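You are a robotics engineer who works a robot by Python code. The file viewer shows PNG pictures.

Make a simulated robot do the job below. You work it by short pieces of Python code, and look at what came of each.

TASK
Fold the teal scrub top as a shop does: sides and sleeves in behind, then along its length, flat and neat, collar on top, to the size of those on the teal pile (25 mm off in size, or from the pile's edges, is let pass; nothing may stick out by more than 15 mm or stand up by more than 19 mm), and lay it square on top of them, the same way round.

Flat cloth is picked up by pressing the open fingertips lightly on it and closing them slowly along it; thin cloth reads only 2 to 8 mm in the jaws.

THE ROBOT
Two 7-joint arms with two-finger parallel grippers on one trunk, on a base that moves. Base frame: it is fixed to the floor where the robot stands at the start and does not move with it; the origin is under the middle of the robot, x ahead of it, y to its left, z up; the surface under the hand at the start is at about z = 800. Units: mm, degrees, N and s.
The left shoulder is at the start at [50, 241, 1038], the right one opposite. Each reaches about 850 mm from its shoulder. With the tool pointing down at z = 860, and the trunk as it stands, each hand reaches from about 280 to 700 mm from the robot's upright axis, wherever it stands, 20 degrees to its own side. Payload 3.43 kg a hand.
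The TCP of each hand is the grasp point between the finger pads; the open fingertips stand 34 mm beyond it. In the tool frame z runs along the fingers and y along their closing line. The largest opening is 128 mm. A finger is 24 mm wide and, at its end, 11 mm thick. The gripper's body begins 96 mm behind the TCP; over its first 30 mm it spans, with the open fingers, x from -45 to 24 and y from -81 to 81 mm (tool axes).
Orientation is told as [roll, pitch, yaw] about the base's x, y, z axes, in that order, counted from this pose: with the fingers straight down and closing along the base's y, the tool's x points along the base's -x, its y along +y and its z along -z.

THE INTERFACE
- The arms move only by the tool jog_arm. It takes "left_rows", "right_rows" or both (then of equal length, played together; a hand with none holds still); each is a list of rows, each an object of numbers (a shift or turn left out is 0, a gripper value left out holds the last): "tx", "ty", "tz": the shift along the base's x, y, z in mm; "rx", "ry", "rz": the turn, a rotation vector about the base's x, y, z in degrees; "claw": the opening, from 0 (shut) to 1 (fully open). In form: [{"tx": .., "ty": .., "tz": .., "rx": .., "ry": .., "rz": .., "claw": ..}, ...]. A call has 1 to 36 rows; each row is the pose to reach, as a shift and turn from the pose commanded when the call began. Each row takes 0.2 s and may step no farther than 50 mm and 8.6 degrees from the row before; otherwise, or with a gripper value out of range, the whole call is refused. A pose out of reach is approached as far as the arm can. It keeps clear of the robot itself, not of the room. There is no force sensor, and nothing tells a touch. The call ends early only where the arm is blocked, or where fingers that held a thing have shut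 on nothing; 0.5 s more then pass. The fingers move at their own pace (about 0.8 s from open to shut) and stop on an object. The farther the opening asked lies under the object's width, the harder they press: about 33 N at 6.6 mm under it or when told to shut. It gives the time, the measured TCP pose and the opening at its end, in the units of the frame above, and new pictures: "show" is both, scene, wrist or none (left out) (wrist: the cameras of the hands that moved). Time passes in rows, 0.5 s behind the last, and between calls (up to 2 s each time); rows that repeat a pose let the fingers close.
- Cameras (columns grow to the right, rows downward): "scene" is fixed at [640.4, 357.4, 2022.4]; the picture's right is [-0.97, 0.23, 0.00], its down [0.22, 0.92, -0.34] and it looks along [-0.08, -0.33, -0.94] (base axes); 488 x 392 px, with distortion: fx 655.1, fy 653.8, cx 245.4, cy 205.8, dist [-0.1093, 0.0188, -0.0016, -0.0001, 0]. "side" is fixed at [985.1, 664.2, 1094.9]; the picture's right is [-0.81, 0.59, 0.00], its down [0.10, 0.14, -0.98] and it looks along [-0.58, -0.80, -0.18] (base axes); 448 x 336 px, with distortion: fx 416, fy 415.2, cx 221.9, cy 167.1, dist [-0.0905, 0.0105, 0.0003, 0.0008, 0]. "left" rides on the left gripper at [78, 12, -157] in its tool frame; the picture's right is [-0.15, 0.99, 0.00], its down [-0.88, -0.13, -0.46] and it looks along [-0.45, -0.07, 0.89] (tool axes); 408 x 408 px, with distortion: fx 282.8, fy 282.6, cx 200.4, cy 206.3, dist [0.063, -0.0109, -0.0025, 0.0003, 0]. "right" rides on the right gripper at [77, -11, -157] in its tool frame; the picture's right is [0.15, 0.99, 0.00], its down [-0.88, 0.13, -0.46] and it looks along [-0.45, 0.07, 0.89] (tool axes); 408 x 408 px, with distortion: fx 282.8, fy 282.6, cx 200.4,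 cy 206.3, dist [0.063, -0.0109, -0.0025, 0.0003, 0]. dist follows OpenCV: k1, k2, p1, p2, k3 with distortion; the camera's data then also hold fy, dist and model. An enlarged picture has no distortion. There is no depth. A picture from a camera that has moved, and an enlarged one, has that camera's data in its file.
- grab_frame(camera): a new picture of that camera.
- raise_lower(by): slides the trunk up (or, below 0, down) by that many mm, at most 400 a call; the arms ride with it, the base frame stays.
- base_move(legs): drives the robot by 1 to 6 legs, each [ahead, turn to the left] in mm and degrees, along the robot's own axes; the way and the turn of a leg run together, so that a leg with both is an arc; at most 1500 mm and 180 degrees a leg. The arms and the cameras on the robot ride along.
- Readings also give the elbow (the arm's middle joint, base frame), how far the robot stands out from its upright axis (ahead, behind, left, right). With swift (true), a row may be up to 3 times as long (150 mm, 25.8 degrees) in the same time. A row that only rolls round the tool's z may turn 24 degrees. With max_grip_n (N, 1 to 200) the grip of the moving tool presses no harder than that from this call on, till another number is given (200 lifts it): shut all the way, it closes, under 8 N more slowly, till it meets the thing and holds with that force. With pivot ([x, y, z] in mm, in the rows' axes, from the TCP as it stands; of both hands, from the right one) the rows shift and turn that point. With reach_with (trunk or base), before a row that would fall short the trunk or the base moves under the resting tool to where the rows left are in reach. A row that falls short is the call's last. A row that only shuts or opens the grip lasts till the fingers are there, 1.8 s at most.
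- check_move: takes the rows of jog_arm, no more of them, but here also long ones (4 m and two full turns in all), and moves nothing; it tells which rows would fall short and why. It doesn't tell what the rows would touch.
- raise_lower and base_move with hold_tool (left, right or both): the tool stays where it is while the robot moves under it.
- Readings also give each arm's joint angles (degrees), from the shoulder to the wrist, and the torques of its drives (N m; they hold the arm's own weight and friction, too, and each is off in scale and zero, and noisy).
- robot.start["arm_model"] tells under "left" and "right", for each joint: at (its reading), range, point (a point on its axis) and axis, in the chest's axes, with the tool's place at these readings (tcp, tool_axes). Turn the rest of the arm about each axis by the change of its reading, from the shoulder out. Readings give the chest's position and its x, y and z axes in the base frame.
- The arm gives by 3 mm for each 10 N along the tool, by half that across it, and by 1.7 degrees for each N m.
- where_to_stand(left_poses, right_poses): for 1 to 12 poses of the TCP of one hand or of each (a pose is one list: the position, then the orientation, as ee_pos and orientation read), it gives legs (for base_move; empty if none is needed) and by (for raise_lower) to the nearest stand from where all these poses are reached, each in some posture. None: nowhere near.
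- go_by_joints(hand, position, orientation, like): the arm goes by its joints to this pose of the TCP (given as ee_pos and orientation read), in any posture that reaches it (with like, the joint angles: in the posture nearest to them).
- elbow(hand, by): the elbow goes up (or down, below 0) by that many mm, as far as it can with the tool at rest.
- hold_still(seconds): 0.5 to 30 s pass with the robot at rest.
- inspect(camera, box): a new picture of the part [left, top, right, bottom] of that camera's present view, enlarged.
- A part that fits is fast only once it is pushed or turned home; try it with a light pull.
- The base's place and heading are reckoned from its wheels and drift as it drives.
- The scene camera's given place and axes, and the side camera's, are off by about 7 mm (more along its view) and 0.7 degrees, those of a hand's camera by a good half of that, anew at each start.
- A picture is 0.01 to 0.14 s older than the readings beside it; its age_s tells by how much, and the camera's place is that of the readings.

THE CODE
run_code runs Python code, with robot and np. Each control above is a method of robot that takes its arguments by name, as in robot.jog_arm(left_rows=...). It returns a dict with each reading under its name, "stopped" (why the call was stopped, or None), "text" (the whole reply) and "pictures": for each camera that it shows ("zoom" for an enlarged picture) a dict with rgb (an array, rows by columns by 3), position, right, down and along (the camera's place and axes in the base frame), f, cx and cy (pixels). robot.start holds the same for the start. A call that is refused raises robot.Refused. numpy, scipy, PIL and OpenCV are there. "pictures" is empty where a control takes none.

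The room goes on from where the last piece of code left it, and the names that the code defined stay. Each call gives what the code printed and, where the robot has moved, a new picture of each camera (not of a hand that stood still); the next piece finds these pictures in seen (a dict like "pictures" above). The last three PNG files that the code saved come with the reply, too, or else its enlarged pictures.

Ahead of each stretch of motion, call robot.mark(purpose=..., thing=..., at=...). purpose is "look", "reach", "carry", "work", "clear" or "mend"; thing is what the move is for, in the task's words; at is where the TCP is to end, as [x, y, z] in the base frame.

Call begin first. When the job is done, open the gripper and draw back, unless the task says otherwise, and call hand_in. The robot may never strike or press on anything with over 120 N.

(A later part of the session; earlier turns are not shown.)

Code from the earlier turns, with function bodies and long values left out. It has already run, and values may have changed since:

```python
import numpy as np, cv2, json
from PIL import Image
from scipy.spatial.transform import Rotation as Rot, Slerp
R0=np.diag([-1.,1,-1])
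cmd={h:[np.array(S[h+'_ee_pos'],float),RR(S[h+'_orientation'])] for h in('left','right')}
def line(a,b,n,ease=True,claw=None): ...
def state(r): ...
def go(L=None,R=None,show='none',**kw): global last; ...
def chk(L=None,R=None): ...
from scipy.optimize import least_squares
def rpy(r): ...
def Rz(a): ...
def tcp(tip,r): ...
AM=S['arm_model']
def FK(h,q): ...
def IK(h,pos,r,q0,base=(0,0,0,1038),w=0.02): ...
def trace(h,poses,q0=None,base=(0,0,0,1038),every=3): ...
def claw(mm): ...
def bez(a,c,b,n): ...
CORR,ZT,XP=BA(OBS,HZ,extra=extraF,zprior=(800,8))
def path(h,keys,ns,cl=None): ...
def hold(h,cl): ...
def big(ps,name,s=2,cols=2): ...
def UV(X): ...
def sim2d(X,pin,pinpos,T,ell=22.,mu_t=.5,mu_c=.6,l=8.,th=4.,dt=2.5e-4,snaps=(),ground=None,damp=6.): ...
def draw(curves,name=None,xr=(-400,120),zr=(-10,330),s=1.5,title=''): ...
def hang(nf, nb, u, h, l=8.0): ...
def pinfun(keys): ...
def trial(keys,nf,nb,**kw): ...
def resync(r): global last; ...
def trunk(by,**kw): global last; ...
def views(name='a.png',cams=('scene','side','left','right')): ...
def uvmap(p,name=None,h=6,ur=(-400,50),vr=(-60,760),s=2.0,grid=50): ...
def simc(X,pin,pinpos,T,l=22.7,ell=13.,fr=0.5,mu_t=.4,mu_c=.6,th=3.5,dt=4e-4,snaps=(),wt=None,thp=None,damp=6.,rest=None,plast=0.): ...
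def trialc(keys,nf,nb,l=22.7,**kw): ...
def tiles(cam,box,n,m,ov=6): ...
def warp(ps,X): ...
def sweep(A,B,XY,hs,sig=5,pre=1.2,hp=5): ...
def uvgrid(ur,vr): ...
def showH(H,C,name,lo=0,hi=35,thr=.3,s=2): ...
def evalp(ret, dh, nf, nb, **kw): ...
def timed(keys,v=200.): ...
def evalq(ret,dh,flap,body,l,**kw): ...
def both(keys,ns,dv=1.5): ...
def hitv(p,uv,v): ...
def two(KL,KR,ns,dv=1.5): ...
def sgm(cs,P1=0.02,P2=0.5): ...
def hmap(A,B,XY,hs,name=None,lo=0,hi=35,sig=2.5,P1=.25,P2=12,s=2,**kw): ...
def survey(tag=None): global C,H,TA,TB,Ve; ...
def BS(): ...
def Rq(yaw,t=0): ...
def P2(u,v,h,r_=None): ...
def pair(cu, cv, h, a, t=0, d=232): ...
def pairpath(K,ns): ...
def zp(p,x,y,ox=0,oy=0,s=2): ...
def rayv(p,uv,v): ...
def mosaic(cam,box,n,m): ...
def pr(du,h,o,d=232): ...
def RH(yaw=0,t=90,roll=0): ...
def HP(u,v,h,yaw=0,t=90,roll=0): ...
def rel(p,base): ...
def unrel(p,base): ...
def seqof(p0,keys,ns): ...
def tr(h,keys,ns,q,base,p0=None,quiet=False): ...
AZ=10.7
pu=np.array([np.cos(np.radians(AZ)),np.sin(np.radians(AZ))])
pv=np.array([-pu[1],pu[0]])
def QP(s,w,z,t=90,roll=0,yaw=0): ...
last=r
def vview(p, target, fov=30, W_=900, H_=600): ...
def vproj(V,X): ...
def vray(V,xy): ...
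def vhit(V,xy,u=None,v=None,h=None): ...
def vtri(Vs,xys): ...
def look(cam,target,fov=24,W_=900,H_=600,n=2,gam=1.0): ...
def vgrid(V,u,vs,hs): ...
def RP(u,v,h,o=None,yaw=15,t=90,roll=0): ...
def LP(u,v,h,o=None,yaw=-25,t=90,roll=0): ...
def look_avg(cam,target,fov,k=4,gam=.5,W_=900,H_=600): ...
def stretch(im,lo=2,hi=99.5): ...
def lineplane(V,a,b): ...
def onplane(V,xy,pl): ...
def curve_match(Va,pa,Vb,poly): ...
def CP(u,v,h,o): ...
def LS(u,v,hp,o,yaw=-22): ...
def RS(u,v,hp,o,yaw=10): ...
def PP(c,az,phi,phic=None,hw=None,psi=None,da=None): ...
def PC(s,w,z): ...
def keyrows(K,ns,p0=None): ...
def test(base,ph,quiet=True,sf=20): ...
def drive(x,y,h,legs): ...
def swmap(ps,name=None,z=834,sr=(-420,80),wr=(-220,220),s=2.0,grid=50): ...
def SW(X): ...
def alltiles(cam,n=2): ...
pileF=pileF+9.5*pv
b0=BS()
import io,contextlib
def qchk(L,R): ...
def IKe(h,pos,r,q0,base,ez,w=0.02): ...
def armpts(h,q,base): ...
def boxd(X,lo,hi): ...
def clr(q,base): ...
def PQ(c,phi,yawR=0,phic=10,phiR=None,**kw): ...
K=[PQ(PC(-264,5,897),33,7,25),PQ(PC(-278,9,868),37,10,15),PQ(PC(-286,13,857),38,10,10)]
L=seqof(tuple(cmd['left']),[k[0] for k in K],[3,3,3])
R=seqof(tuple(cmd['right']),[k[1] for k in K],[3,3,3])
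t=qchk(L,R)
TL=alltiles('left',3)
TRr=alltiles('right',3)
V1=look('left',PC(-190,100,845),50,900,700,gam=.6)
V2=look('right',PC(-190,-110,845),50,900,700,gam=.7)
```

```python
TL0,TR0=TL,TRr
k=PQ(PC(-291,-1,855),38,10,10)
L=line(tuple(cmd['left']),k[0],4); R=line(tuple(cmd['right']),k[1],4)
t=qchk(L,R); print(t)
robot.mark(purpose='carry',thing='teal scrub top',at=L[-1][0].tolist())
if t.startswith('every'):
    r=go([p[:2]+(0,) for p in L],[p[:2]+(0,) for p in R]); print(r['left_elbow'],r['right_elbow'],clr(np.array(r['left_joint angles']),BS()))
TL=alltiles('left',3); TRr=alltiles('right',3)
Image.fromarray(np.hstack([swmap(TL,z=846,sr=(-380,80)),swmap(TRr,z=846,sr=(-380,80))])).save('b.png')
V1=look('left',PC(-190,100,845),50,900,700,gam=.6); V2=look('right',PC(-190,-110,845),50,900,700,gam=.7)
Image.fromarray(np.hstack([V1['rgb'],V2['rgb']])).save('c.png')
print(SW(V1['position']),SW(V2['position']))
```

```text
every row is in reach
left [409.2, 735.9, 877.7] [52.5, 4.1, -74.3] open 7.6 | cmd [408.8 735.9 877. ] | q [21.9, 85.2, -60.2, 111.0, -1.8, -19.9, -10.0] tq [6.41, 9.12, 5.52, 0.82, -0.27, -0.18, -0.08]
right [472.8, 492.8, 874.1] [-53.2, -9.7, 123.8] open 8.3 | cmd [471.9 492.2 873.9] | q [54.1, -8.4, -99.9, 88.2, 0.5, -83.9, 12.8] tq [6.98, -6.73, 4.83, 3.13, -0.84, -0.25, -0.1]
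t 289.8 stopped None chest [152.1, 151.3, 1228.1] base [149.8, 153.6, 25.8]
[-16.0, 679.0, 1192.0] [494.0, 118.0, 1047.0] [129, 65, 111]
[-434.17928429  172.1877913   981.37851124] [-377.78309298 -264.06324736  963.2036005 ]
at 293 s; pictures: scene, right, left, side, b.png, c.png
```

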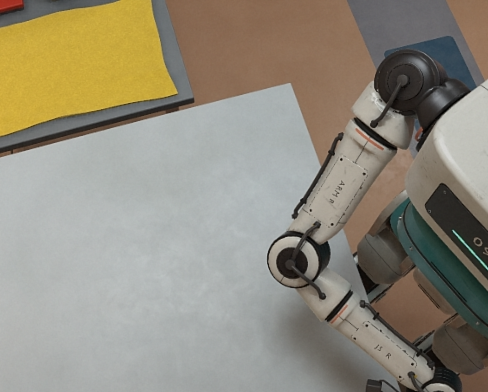

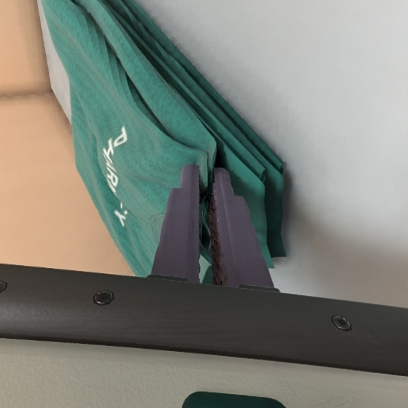

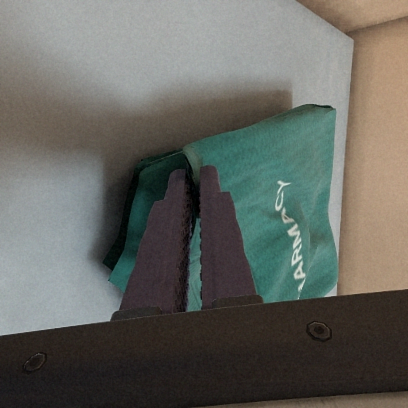

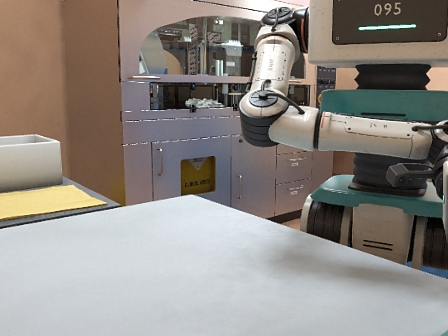

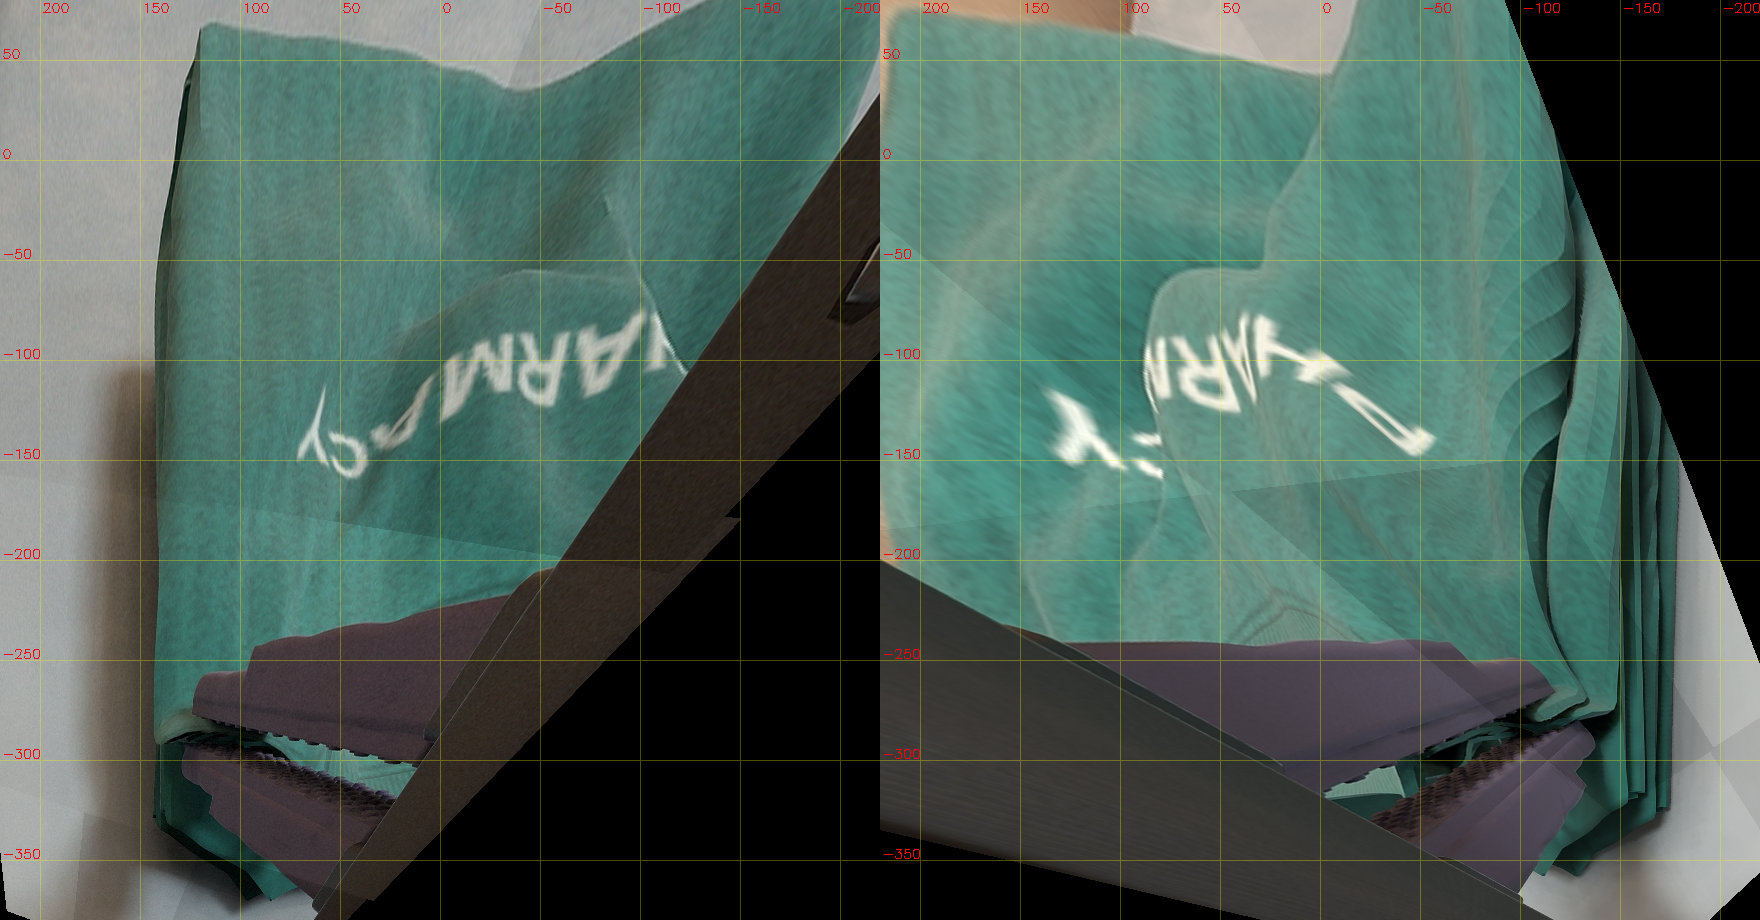

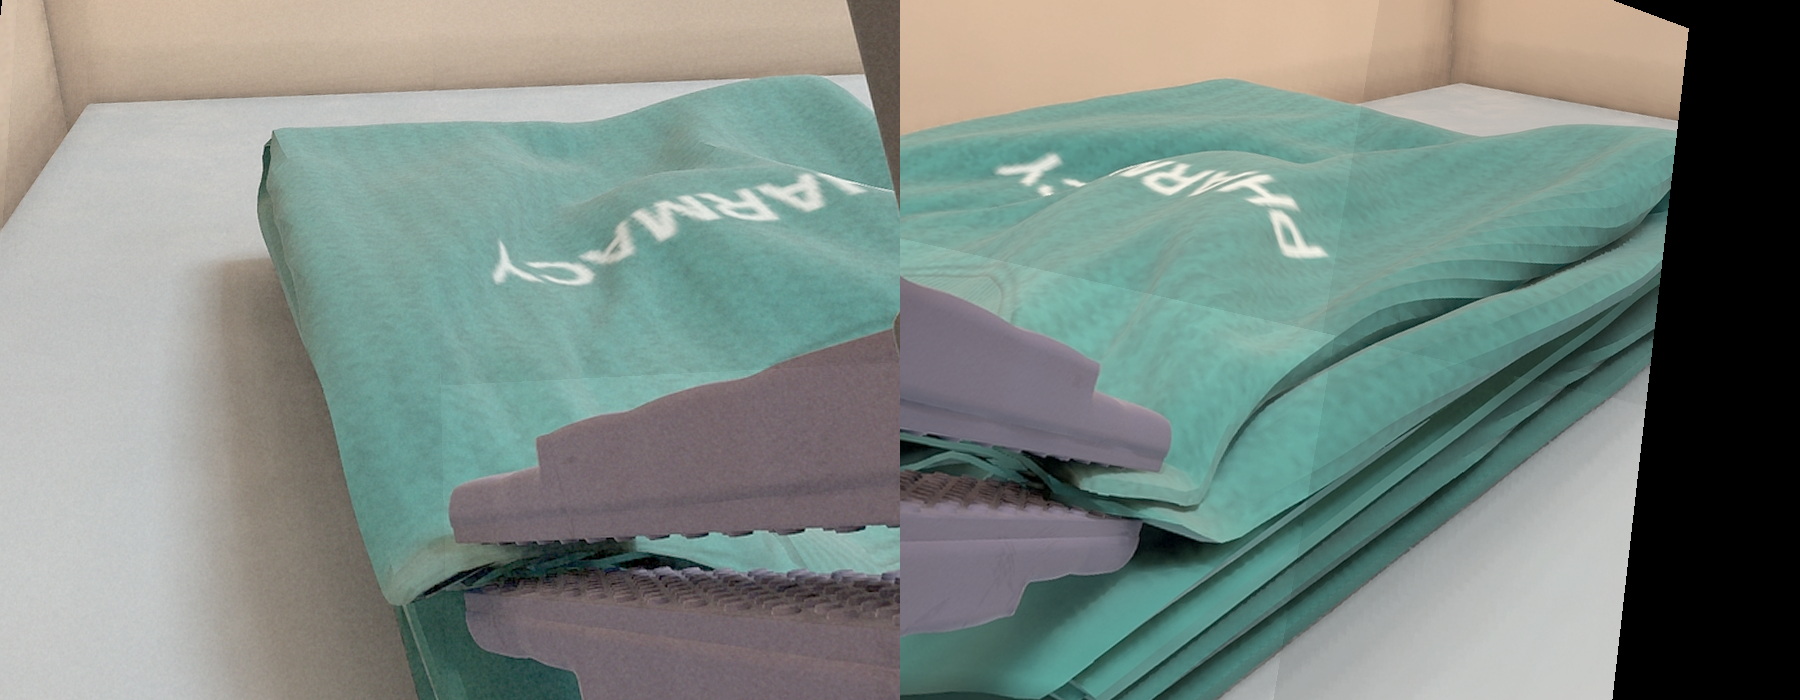

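```python
k0=PQ(PC(-294,-1,860),38,10,10); K=[PQ(PC(-312,-1,861),39,11,10),PQ(PC(-336,-1,866),42,13,10),PQ(PC(-345,-1,915),50,13,10),PQ(PC(-315,-1,990),60,10,10),PQ(PC(-280,-1,1050),66,6,10)]
ns=[2,2,2,3,3]
L=seqof(k0[0],[k[0] for k in K],ns); R=seqof(k0[1],[k[1] for k in K],ns)
t=qchk([k0[0]]+L,[k0[1]]+R); print(t)
q=np.array(last['left_joint angles'])
for p in L: q,e,el=IK('left',p[0],p[1],q,BS()); print(int(el[2]),clr(q,BS()),q.round().astype(int).tolist())
```

```text
every row is in reach
1205 [143, 69, 103] [21, 88, -61, 113, -2, -19, -8]
1212 [150, 70, 97] [21, 90, -61, 114, -4, -19, -6]
1224 [162, 74, 93] [20, 92, -61, 116, -2, -19, -7]
1236 [171, 78, 90] [20, 94, -61, 118, 1, -19, -8]
1263 [187, 108, 120] [12, 99, -48, 121, 24, -21, -26]
1301 [206, 143, 150] [2, 106, -36, 123, 40, -22, -35]
1346 [223, 188, 185] [-10, 115, -22, 122, 54, -20, -40]
1399 [239, 234, 218] [-16, 127, -17, 120, 73, -15, -47]
1394 [238, 262, 249] [-14, 125, -10, 117, 93, -26, -66]
1396 [238, 284, 273] [-15, 126, -4, 114, 101, -32, -72]
1400 [239, 304, 296] [-18, 127, 2, 110, 107, -38, -76]
1406 [241, 324, 318] [-20, 129, 7, 105, 112, -43, -79]
at 293 s; pictures: scene, side
```

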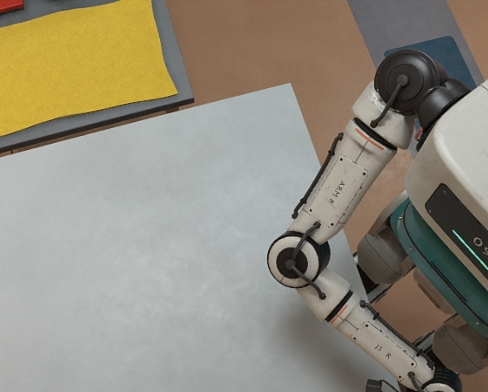

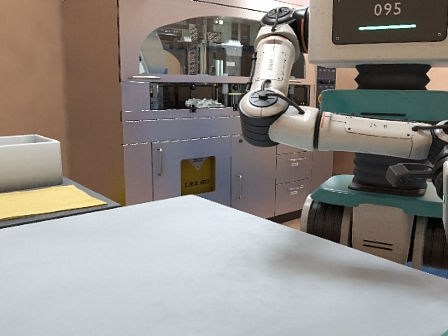

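```python
k0=PQ(PC(-290,-1,859),38,10,10); K=[PQ(PC(-312,-1,860),39,11,10),PQ(PC(-342,-1,866),43,14,10),PQ(PC(-350,-1,915),50,14,10),PQ(PC(-315,-1,990),60,10,10),PQ(PC(-280,-1,1050),66,6,10)]
ns=[3,3,2,3,3]
L=seqof(k0[0],[k[0] for k in K],ns); R=seqof(k0[1],[k[1] for k in K],ns)
cl=[claw(20)]*7+[claw(x) for x in(30,50,70,90,110,120,120)]
t=qchk([k0[0]]+L,[k0[1]]+R); print(t)
robot.mark(purpose='clear',thing='teal scrub top',at=L[-1][0].tolist())
if t.startswith('every'):
    go([k0[0]+(claw(20),)],[k0[1]+(claw(20),)])
    r=go([p[:2]+(c,) for p,c in zip(L,cl)],[p[:2]+(c,) for p,c in zip(R,cl)]); print(r['left_elbow'],r['right_elbow'],clr(np.array(r['left_joint angles']),BS()))
TL=alltiles('left',3); TRr=alltiles('right',3)
Image.fromarray(np.hstack([swmap(TL,z=850,sr=(-400,60)),swmap(TRr,z=850,sr=(-400,60))])).save('b.png')
print(SW(TL[0]['position']),SW(TRr[0]['position']))
```

```text
every row is in reach
left [410.1, 735.3, 881.0] [52.2, 3.6, -74.4] open 19.4 | cmd [409.8 736.1 881. ] | q [22.8, 85.5, -60.5, 111.3, 1.1, -19.6, -12.1] tq [6.72, 10.54, 6.02, 0.19, -0.39, -0.07, -0.04]
right [472.6, 492.8, 878.0] [-53.2, -9.7, 123.8] open 20.2 | cmd [472.9 492.4 877.9] | q [54.3, -8.4, -99.6, 88.7, 0.8, -84.4, 12.5] tq [7.96, -6.08, 4.99, 3.69, -1.15, -0.06, -0.11]
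t 294.0 stopped None chest [152.1, 151.2, 1228.1] base [149.8, 153.5, 25.8]
left [433.0, 740.1, 1082.7] [24.0, 5.5, -77.1] open 120.2 | cmd [ 432.3  740.3 1082.1] | q [-24.1, 119.6, 18.3, 105.0, 102.9, -53.1, -75.9] tq [9.64, 8.2, 6.21, -3.75, -0.35, 0.28, 0.02]
right [492.7, 499.2, 1078.7] [-24.9, -14.7, 113.5] open 119.9 | cmd [ 493.4  499.3 1078.6] | q [78.3, -11.2, -68.0, 85.7, 49.5, -98.8, -0.2] tq [9.64, -2.1, 5.35, 1.83, -0.62, 0.34, -0.06]
t 297.6 stopped None chest [152.0, 151.3, 1227.8] base [149.8, 153.5, 25.8]
[53.0, 666.0, 1365.1] [534.0, 153.0, 1174.0] [229, 294, 319]
[-356.14189828  176.04985391 1238.1       ] [-315.30400272 -253.60283872 1200.6       ]
at 298 s; pictures: scene, right, left, side, b.png
```

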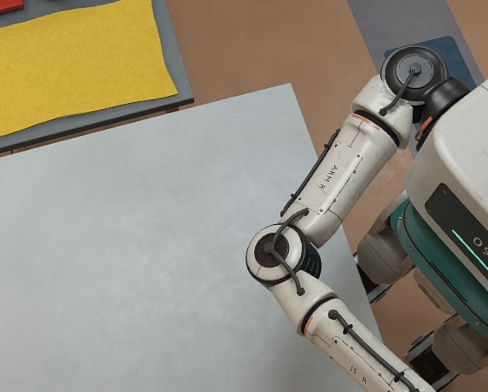

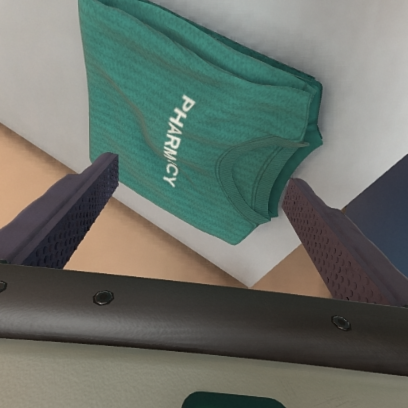

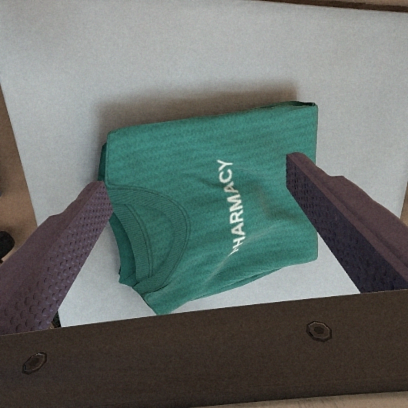

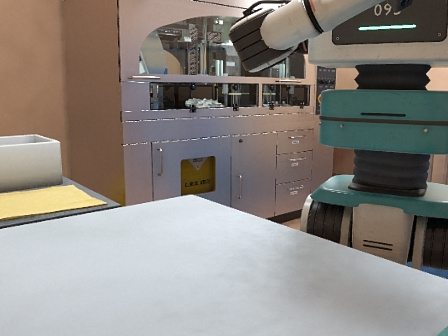

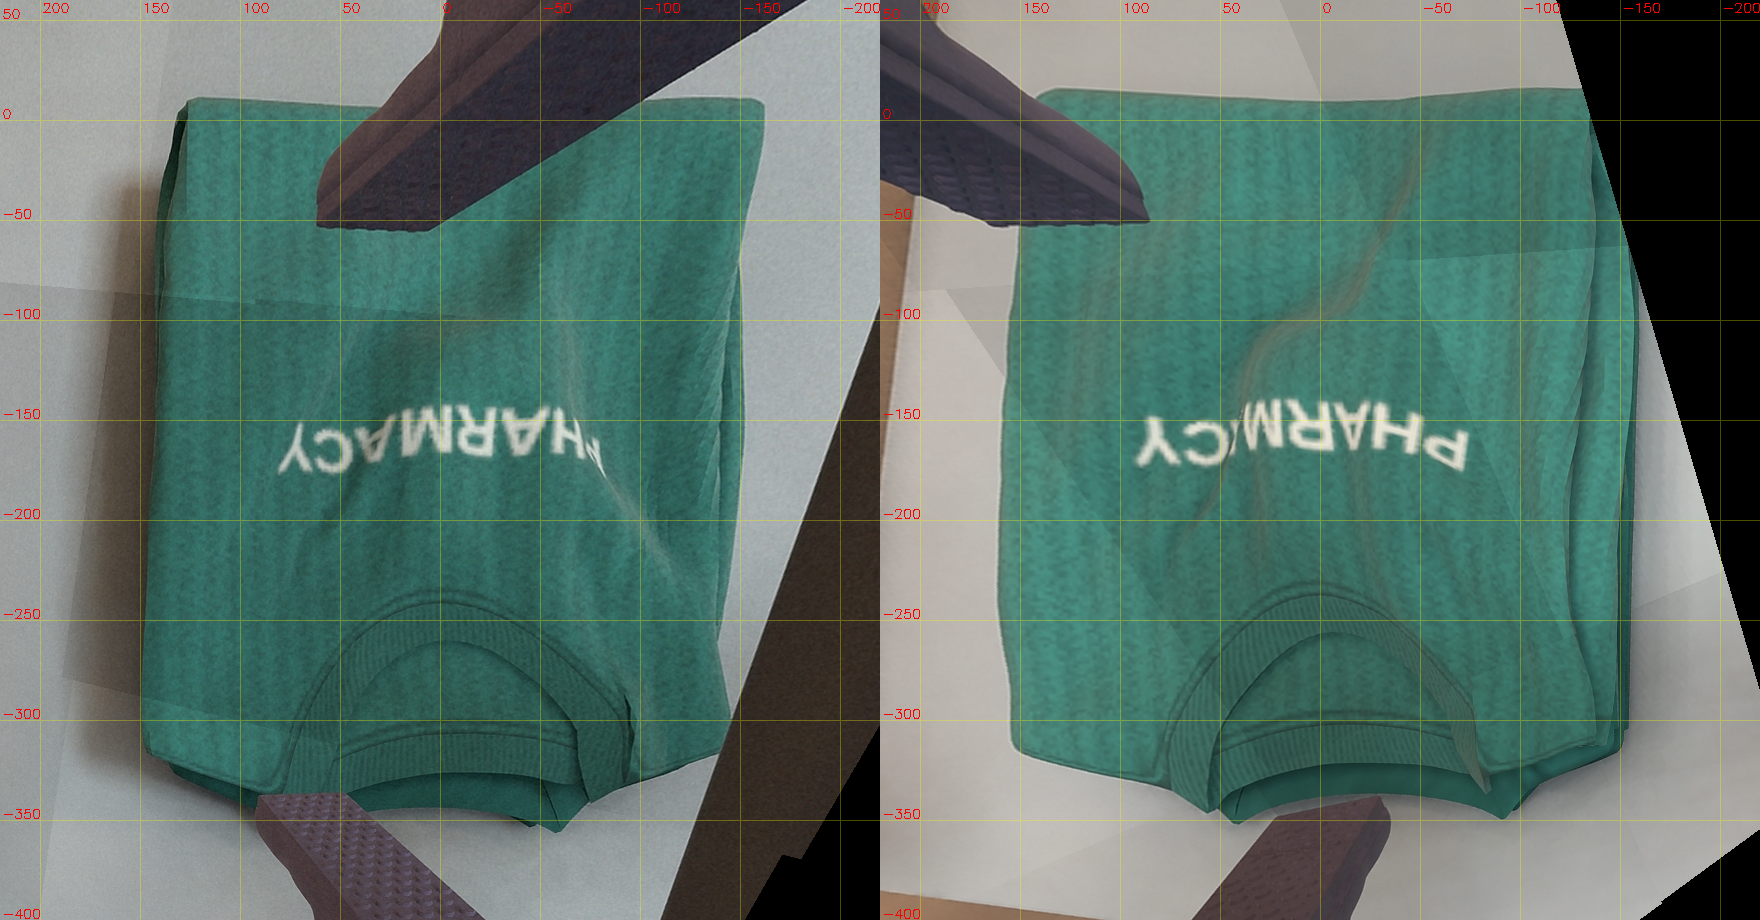

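```python
def swgrid(sr,wr):
    Ww,Ss=np.meshgrid(np.arange(wr[1],wr[0],-1.),np.arange(sr[1],sr[0],-1.)); return pileF+Ss[...,None]*pu+Ww[...,None]*pv
SR=(-380,30); WR=(-180,180); XYp=swgrid(SR,WR)
def heights(A,B,name='h.png',sig=3,P1=.3,P2=12):
    hs=np.arange(-2,100,1.); H,C=hmap(A,B,XYp,hs,None,sig=sig,P1=P1,P2=P2); H=H+ZT-834
    im=showH(H,np.where(C<=-1,-1,1),None,0,55,s=2)
    for s_ in range(-350,1,50):
        for w_ in range(-150,151,50): cv2.drawMarker(im,((WR[1]-w_)*2,(SR[1]-s_)*2),(255,255,255),0,7)
    im2=(np.clip(cv2.resize(C.astype(np.float32),None,fx=2,fy=2),0,1)*255).astype(np.uint8); im2=np.dstack([np.vstack([im2,np.zeros((30,im2.shape[1]),np.uint8)])]*3)
    Image.fromarray(np.hstack([im,im2])).save(name)
    print('      ',' '.join('%4d'%w for w in range(140,-141,-20)))
    for s_ in range(-5,-345,-20): print('%5d '%s_,' '.join('%4d'%H[SR[1]-s_,WR[1]-w] if C[SR[1]-s_,WR[1]-w]>.2 else '   .' for w in range(140,-141,-20)))
    return H,C
TLa,TRa=TL,TRr
H1,C1=heights(TLa,TRa)
```

```text
140  120  100   80   60   40   20    0  -20  -40  -60  -80 -100 -120 -140
   -5   -27  -19   -8  -19  -23  -20   -2    4   -2  -34    .  -15    4    6    .
  -25   -34  -28   -6  -35  -22  -13    0    6  -14   -4   -5  -15    2    3   34
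  -45   -33  -25  -14  -17  -22  -23  -25  -16  -15  -33  -33   34    4  -37   42
  -65     7  -11   -1  -18  -22  -10  -13  -15  -17  -19  -16  -16   -2  -22   23
  -85     7    9   10   10   -8    2  -12  -13  -13  -15  -16   12   -6  -26   24
 -105    39   45   39   23   59   57   49  -10    1    0   58    9   -5   49   25
 -125    23   21   23   22   17   28   31   13   16   15   31    8   -5  -14   26
 -145    38   46   52   52   55   50   48  -11   48   54   54   51   53   52   28
 -165    21   48   12   27   63   14   33    0   -6   10   33   21   23   -1   31
 -185    -8   -5    4   23    4    6   10   -2  -10    2    3  -10   -3    0   31
 -205   -14   -6    3   23    1   17   41   -6  -12   -2    1    0  -10    4   31
 -225    38   49   47   21   18   17   38    0   24   20   32   32   31   12   30
 -245    39   -9   23   20   18   17   23    .   13   17   36   35   -3   39   22
 -265    -9  -13   32   18   18   18   17    8    9    .   23   33   25  -17   20
 -285     3   44   -3   18   18   15    9  -12  -23   12   38    .   24   39  -24
 -305    -6   45   34   18    .   20   30   51  -19    0    4  -11    0   -8   13
 -325    -4   37   33    .   15   15   28   48  -31  -16   -6    .    1    2    1
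at 298 s; pictures: h.png
```

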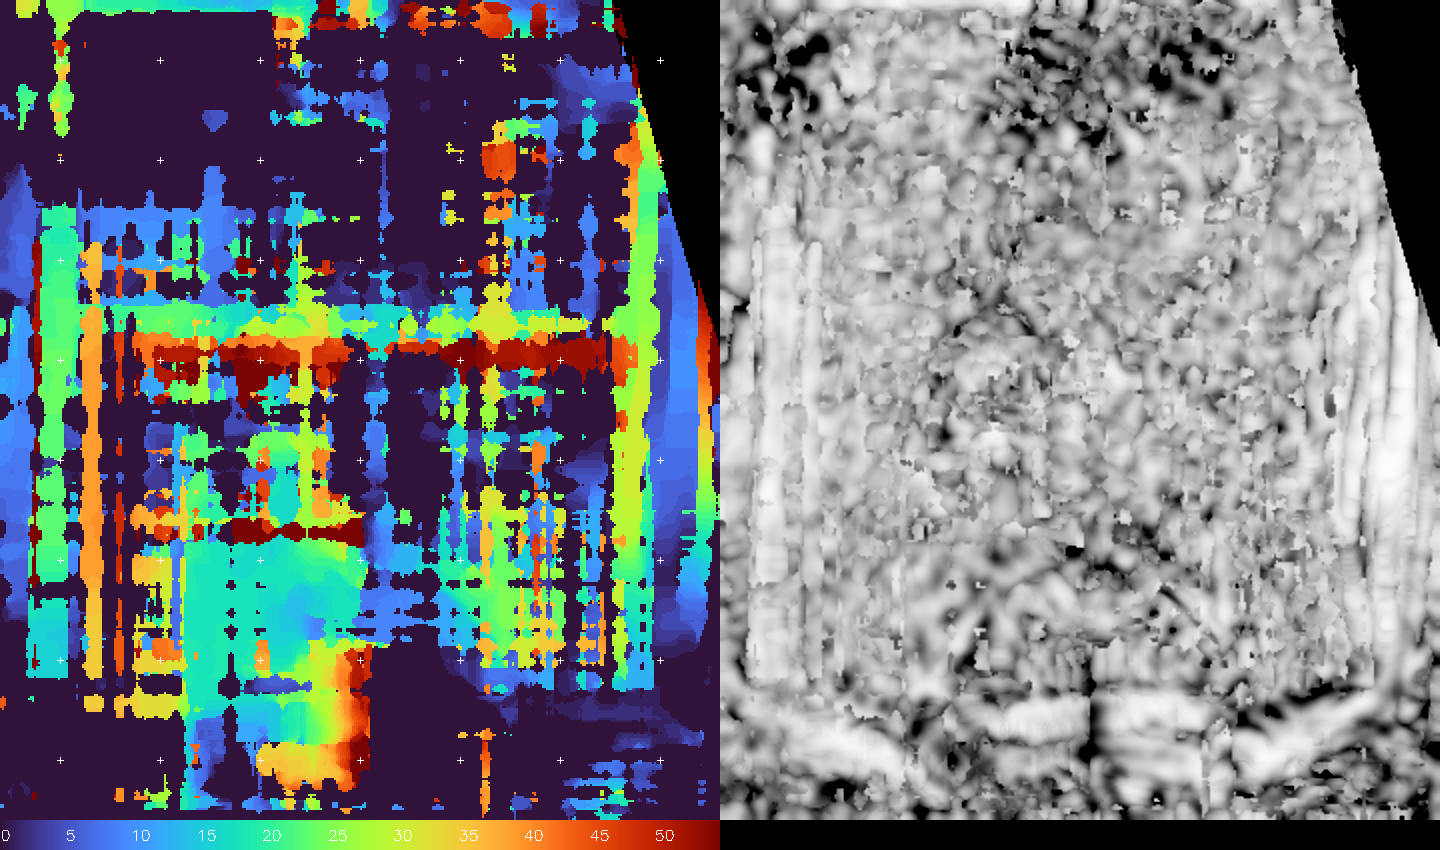

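```python
def shifted(T,d):
    out=[]
    for q in T: q=dict(q); q['position']=np.asarray(q['position'],float)+d; out.append(q)
    return out
pu3=np.r_[pu,0]; pv3=np.r_[pv,0]
for ds in(-6,-5,-4,-3,-2):
    Hh,Cc,_=sweep(TLa,shifted(TRa,ds*pu3),XYp,np.arange(45,85,1.),sig=5)
    print(ds,[round(float(Cc[SR[1]-a:SR[1]-b,60:300].mean()),3) for a,b in((-60,-120),(-130,-200),(-210,-300))])
```

```text
-6 [0.598, 0.615, 0.638]
-5 [0.633, 0.679, 0.702]
-4 [0.644, 0.716, 0.733]
-3 [0.616, 0.691, 0.691]
-2 [0.583, 0.639, 0.623]
at 298 s; pictures: none, as the robot has not moved
```

```python
def heights(A,B,name='h.png',sig=3.5,P1=.5,P2=20,lo=5,hi=50):
    hs=np.arange(36,96,1.); H,C=hmap(A,B,XYp,hs,None,sig=sig,P1=P1,P2=P2); H=H+ZT-834
    im=showH(H,np.where(C<=-1,-1,1),None,lo,hi,s=2)
    for s_ in range(-350,1,50):
        for w_ in range(-150,151,50): cv2.drawMarker(im,((WR[1]-w_)*2,(SR[1]-s_)*2),(255,255,255),0,7)
    im2=(np.clip(cv2.resize(C.astype(np.float32),None,fx=2,fy=2),0,1)*255).astype(np.uint8); im2=np.dstack([np.vstack([im2,np.zeros((30,im2.shape[1]),np.uint8)])]*3)
    Image.fromarray(np.hstack([im,im2])).save(name)
    print('      ',' '.join('%4d'%w for w in range(140,-141,-20)))
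    for s_ in range(-5,-345,-20): print('%5d '%s_,' '.join('%4d'%H[SR[1]-s_,WR[1]-w] if C[SR[1]-s_,WR[1]-w]>.2 else '   .' for w in range(140,-141,-20)))
    return H,C
H1,C1=heights(shifted(TLa,2*pu3),shifted(TRa,-2*pu3))
```

```text
140  120  100   80   60   40   20    0  -20  -40  -60  -80 -100 -120 -140
   -5     .   40   29   28   28    .   28   35    .   35   34   24   39   37    .
  -25     .   18   16   15   19   22   22   30    .    .   48   24   37   41   33
  -45    40   29    .   15   30   37   19   40    .   30   34   33   34   40   42
  -65     8    8    8   18    7    4   11   26   37   30   33   28   28   37   37
  -85    21   32   28   30   32   28   15   25   36   33   29   24   25   35   24
 -105    20   31   31   33   33    .   26   22   36   35   25   21   23   33   25
 -125    22   32   32   34   29   28   13   35   37   37   31   19   20   32   26
 -145    21   32   33   34   20   28   33   36   38   39   33   19   20   32   28
 -165    21   33   34   25   20   26   33   35   34   39   33   21   22   32   30
 -185    21   33   32   23   21   23   28   33   31   38   37    .   21   32   31
 -205    19   33   26   23   20   19   26   29   28   36   36   36   22   29   31
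 -225    15   30   25   21   19   17   21   22   25   32   30   32   31   29   30
 -245    11   28   23   19   18   16   15   15   20   27   27   25   32   38    .
 -265     .   26   20   19   17   13   10    9   11   19   26   24   25   22   20
 -285    26   24   20   18   16   13    9    9   10   12    .   28   24   18   17
 -305    18   24   23   18   17   13   12   11   11   13    .   31   12   16   13
 -325     5    5    .   15   14   10    8    9    8    5    6   16   16   20    3
at 298 s; pictures: h.png
```

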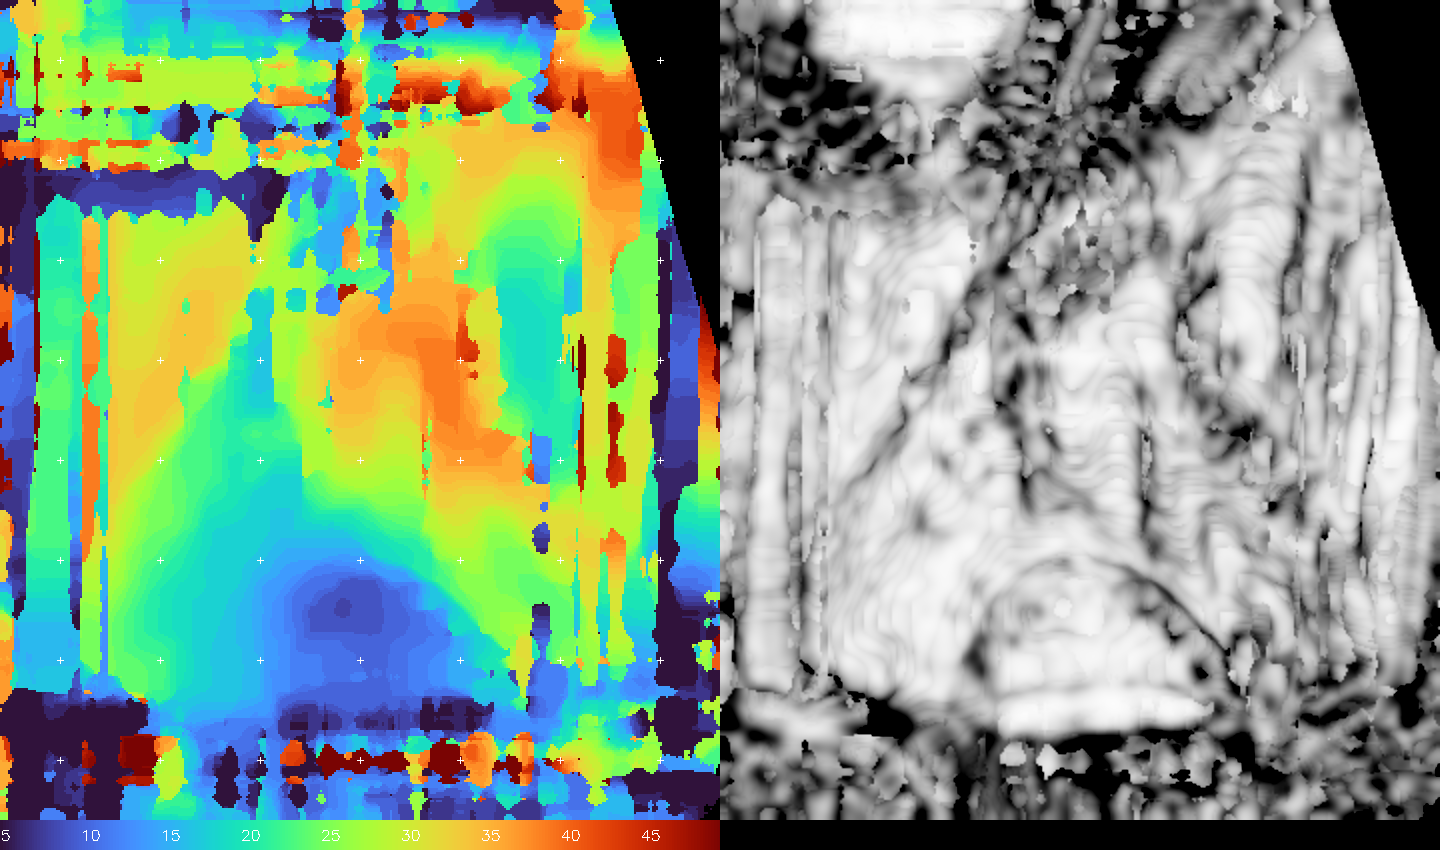

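```python
l0=tuple(cmd['left']); r0=tuple(cmd['right'])
def QL(s,w,z,phi=42,yaw=0): return QP(s,w,z,90-phi,-90,yaw)
rc=(r0[0]+110*pu3-165*pv3+[0,0,-10],r0[1])
Ls=seqof(l0,[QL(-210,30,1000,52,-3),QL(-170,-30,975,48,-5)],[11,3]); Rs=line(r0,rc,7)+[rc]*7
print(qchk(Ls,Rs))
q=trace('left',Ls,base=BS(),every=2); print(clr(q,BS()))
for k in [QL(-10,-118,885,42,-5),QL(-10,-118,857,42,-5),QL(-150,-30,857),QL(-230,-90,857),QL(-10,-165,847,42,6),QL(-120,-165,847,42,6),QL(-250,-165,847,42,6),QL(-250,0,920),QL(-270,165,847,45,-6),QL(-10,110,857)]:
    q,e,el=IK('left',k[0],k[1],q,BS()); print(SW(k[0]).round(),round(e,1),q.round().astype(int).tolist(),el.round(),clr(q,BS()),qchk([Ls[5],Ls[-1],k],[rc]*3))
```

```text
every row is in reach
l 0 [ 440.  734. 1077.] err 0.0 q [-25, 120, 18, 107, 100, -51, -80] elb [  55.  667. 1364.]
l 2 [ 455.  721. 1067.] err 0.0 q [-28, 120, 19, 110, 94, -46, -91] elb [  62.  669. 1362.]
l 4 [ 471.  708. 1057.] err 0.0 q [-30, 121, 20, 111, 89, -41, -102] elb [  71.  670. 1361.]
l 6 [ 486.  696. 1047.] err 0.0 q [-34, 122, 21, 112, 86, -35, -114] elb [  81.  672. 1359.]
l 8 [ 501.  683. 1037.] err 0.0 q [-37, 124, 21, 112, 84, -30, -128] elb [  94.  672. 1358.]
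l 10 [ 517.  670. 1027.] err 0.0 q [-41, 126, 22, 110, 85, -25, -144] elb [ 110.  673. 1357.]
l 12 [ 549.  636. 1009.] err 0.0 q [-51, 129, 30, 110, 67, -24, -126] elb [ 144.  675. 1343.]
l 13 [ 565.  619. 1000.] err 0.0 q [-56, 130, 35, 110, 60, -26, -119] elb [ 161.  676. 1331.]
[224, 282, 335]
[ -35. -116.  908.] 113.1 [-65, 146, 35, 95, 31, -12, -83] [ 247.  643. 1323.] [234, 322, 377] left hand would fall short: row 3 (row 3: joint 1, 2 at its end (1 is at the shoulder); short by 115.0 mm and 
[ -35. -116.  880.] 131.0 [-65, 146, 32, 96, 23, -11, -75] [ 247.  643. 1322.] [234, 320, 366] left hand would fall short: row 3 (row 3: joint 1, 2 at its end (1 is at the shoulder); short by 131.0 mm and 
[-175.  -30.  880.] 28.5 [-65, 146, 19, 104, -7, -23, -41] [ 244.  646. 1319.] [233, 272, 287] left hand would fall short: row 3 (row 3: joint 1, 2 at its end (1 is at the shoulder); short by 26.0 mm and 2
[-255.  -90.  880.] 20.4 [-65, 146, 18, 122, -5, -41, -43] [ 244.  646. 1319.] [233, 227, 228] left hand would fall short: row 3 (row 3: joint 1, 2 at its end (1 is at the shoulder); short by 23.0 mm and 1
[ -35. -168.  870.] 161.8 [-65, 146, 36, 101, 30, -18, -74] [ 248.  643. 1323.] [234, 321, 363] left hand would fall short: row 3 (row 3: joint 1, 2 at its end (1 is at the shoulder); short by 165.0 mm and 
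[-145. -168.  870.] 102.4 [-65, 146, 33, 112, 20, -27, -63] [ 247.  643. 1322.] [234, 299, 316] left hand would fall short: row 3 (row 3: joint 1, 2 at its end (1 is at the shoulder); short by 108.0 mm and 
[-275. -168.  870.] 62.6 [-65, 146, 26, 129, 8, -44, -50] [ 246.  645. 1321.] [233, 231, 231] left hand would fall short: row 3 (row 3: joint 1, 2 at its end (1 is at the shoulder); short by 82.0 mm and 5
[-275.   -0.  943.] 0.0 [-51, 128, 10, 124, -6, -30, -58] [ 136.  679. 1335.] [223, 208, 210] every row is in reach
[-294.  168.  871.] 0.2 [-65, 112, 17, 89, 33, 10, -118] [  77.  699. 1261.] [185, 132, 146] every row is in reach
[-35. 110. 880.] 107.7 [-65, 146, 17, 78, 119, 4, -166] [ 244.  647. 1319.] [233, 312, 348] left hand would fall short: row 3 (row 3: joint 1, 2 at its end (1 is at the shoulder); short by 122.0 mm and
at 298 s; pictures: scene, side
```

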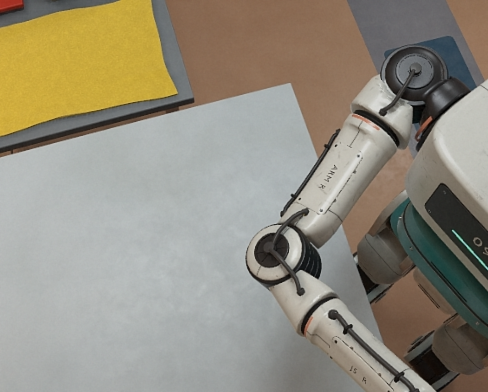

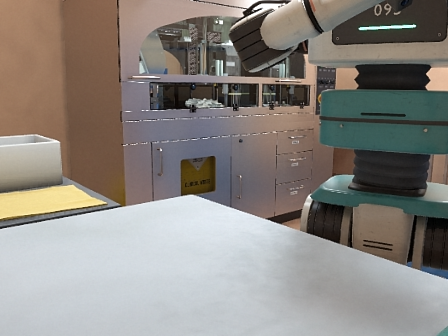

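```python
qn=np.array(last['left_joint angles'])
tg=QL(-170,-30,985,48,-5)
sols=[]
for seed in([70,50,-62,95,55,-45,-150],[70,50,-62,95,-20,-30,-60],[60,40,-90,100,-20,-30,-60],[80,45,-70,100,20,-30,-110]):
    for ez in(1150,1220):
        q,e,el=IKe('left',tg[0],tg[1],np.array(seed,float),BS(),ez); sols.append(q); print(q.round().astype(int).tolist(),round(e,1),el.round())
q1=sols[1]
for f in np.linspace(0,1,9):
    q=qn*(1-f)+q1*f; P=armpts('left',q,BS()); print(round(f,2),SW(P[-1]).round(),P[3].round(),clr(q,BS()))
q=q1
for k in [QL(-10,-118,885,42,-5),QL(-10,-118,857,42,-5),QL(-150,-30,857),QL(-230,-90,857),QL(-10,-165,847,42,6),QL(-120,-165,847,42,6),QL(-250,-165,847,42,6),QL(-250,0,920),QL(-270,165,847,45,-6),QL(-10,110,857)]:
    q,e,el=IK('left',k[0],k[1],q,BS()); print(SW(k[0]).round(),round(e,1),q.round().astype(int).tolist(),el.round(),clr(q,BS()))
```

```text
[60, 59, -61, 110, 57, -60, -150] 0.0 [ 122.  690. 1150.]
[87, 62, -95, 110, 61, -48, -141] 0.0 [ 125.  699. 1219.]
[60, 59, -61, 110, 57, -60, -150] 0.0 [ 122.  690. 1151.]
[88, 62, -95, 110, 61, -48, -141] 0.0 [ 125.  699. 1219.]
[60, 59, -61, 110, 57, -60, -150] 0.0 [ 122.  690. 1151.]
[88, 62, -95, 110, 61, -48, -141] 0.0 [ 125.  699. 1220.]
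[60, 59, -61, 110, 57, -60, -150] 0.0 [ 122.  690. 1151.]
[88, 62, -95, 110, 61, -48, -141] 0.0 [ 125.  699. 1220.]
0.0 [-300.  115. 1083.] [  53.  666. 1365.] [229, 294, 319]
0.12 [-333.  169. 1078.] [   7.  666. 1342.] [221, 265, 276]
0.25 [-354.  193. 1056.] [ -23.  668. 1307.] [208, 229, 242]
0.38 [-354.  190. 1026.] [ -33.  671. 1267.] [189, 190, 225]
0.5 [-334.  163.  999.] [ -25.  678. 1230.] [167, 157, 227]
0.62 [-299.  120.  983.] [1.000e+00 6.860e+02 1.202e+03] [140, 134, 245]
0.75 [-259.   68.  981.] [  39.  694. 1189.] [127, 125, 273]
0.88 [-222.   16.  992.] [  82.  699. 1195.] [135, 135, 307]
1.0 [-193.  -28. 1010.] [ 125.  699. 1219.] [169, 171, 340]
[ -35. -116.  908.] 0.0 [74, 28, -94, 71, 46, -34, -133] [ 283.  623. 1148.] [192, 219, 444]
[ -35. -116.  880.] 0.0 [71, 27, -94, 68, 43, -32, -132] [ 286.  616. 1134.] [190, 211, 441]
[-175.  -30.  880.] 0.0 [63, 55, -90, 101, 26, -37, -118] [ 144.  684. 1139.] [116, 116, 290]
[-255.  -90.  880.] 0.0 [55, 60, -89, 121, 11, -51, -106] [ 111.  684. 1127.] [84, 84, 223]
[ -35. -168.  870.] 0.0 [64, 17, -86, 68, 25, -48, -116] [ 308.  574. 1099.] [180, 210, 457]
[-145. -168.  870.] 0.0 [58, 32, -86, 98, 15, -61, -105] [ 239.  625. 1085.] [142, 144, 351]
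[-275. -168.  870.] 0.0 [50, 45, -90, 124, 2, -72, -96] [ 164.  653. 1078.] [88, 88, 232]
[-275.   -0.  943.] 0.0 [62, 77, -85, 124, 31, -39, -122] [  35.  693. 1188.] [125, 113, 210]
[-294.  168.  871.] 15.9 [105, 75, -146, 93, 80, -2, -171] [  48.  698. 1235.] [170, 120, 146]
[-35. 110. 880.] 17.9 [77, 35, -108, 48, 90, -15, -171] [ 258.  646. 1163.] [185, 212, 397]
at 298 s; pictures: none, as the robot has not moved
```

```python
robot.mark(purpose='clear',thing='teal scrub top',at=rc[0].tolist())
r=go([l0+(claw(22),)]*6,[p[:2]+(claw(120),) for p in line(r0,rc,6)])
robot.mark(purpose='reach',thing='teal scrub top',at=tg[0].tolist())
r=robot.go_by_joints(hand='left',position=tg[0].tolist(),orientation=list(map(float,rpy(tg[1]))),like=[80.,60.,-85.,110.,60.,-50.,-143.]); resync(r); state(r); print(r['left_elbow'])
print((cmd['left'][0]-tg[0]).round(1),np.degrees((cmd['left'][1]*tg[1].inv()).magnitude()))
TL=alltiles('left',3); TRr=alltiles('right',3)
Image.fromarray(np.hstack([swmap(TL,z=850,sr=(-400,60)),swmap(TRr,z=850,sr=(-400,60))])).save('b.png')
print(SW(TL[0]['position']),SW(TRr[0]['position']))
```

```text
left [432.0, 739.9, 1082.6] [24.3, 5.7, -77.1] open 22.3 | cmd [ 432.3  740.3 1082.1] | q [-23.6, 119.2, 17.9, 105.6, 102.2, -52.9, -75.5] tq [8.54, 8.47, 6.38, -4.13, -0.26, 0.16, 0.01]
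right [632.8, 357.4, 1068.9] [-24.9, -14.8, 113.6] open 119.9 | cmd [ 632.2  357.6 1068.6] | q [72.0, 19.7, -59.6, 103.1, 56.0, -96.2, -15.2] tq [10.61, -1.09, 5.56, 1.71, -0.57, 0.29, -0.08]
t 299.4 stopped None chest [152.1, 151.4, 1227.8] base [149.8, 153.6, 25.8]
left [565.9, 618.9, 1010.2] [0.2, 41.9, -174.3] open 22.3 | cmd [ 565.9  618.9 1010.2] | q [78.5, 62.2, -83.3, 109.9, 60.8, -52.3, -144.1] tq [11.06, 1.25, 7.57, -0.79, -0.51, 0.46, 0.02]
right [632.7, 357.5, 1069.2] [-25.0, -14.8, 113.6] open 119.9 | cmd [ 632.7  357.5 1069.2] | q [72.3, 19.6, -59.5, 103.0, 56.2, -96.5, -15.1] tq [9.64, -1.18, 5.72, 1.75, -0.57, 0.47, -0.1]
t 303.2 stopped None chest [152.1, 151.2, 1225.9] base [149.8, 153.5, 25.8]
[123.0, 698.0, 1196.0]
[ 0.8 -0.1 -0.1] 0.22360677504514087
[-240.27500292  -35.33820762 1179.4       ] [-204.10287059 -419.12718198 1191.        ]
at 303 s; pictures: scene, right, left, side, b.png
```

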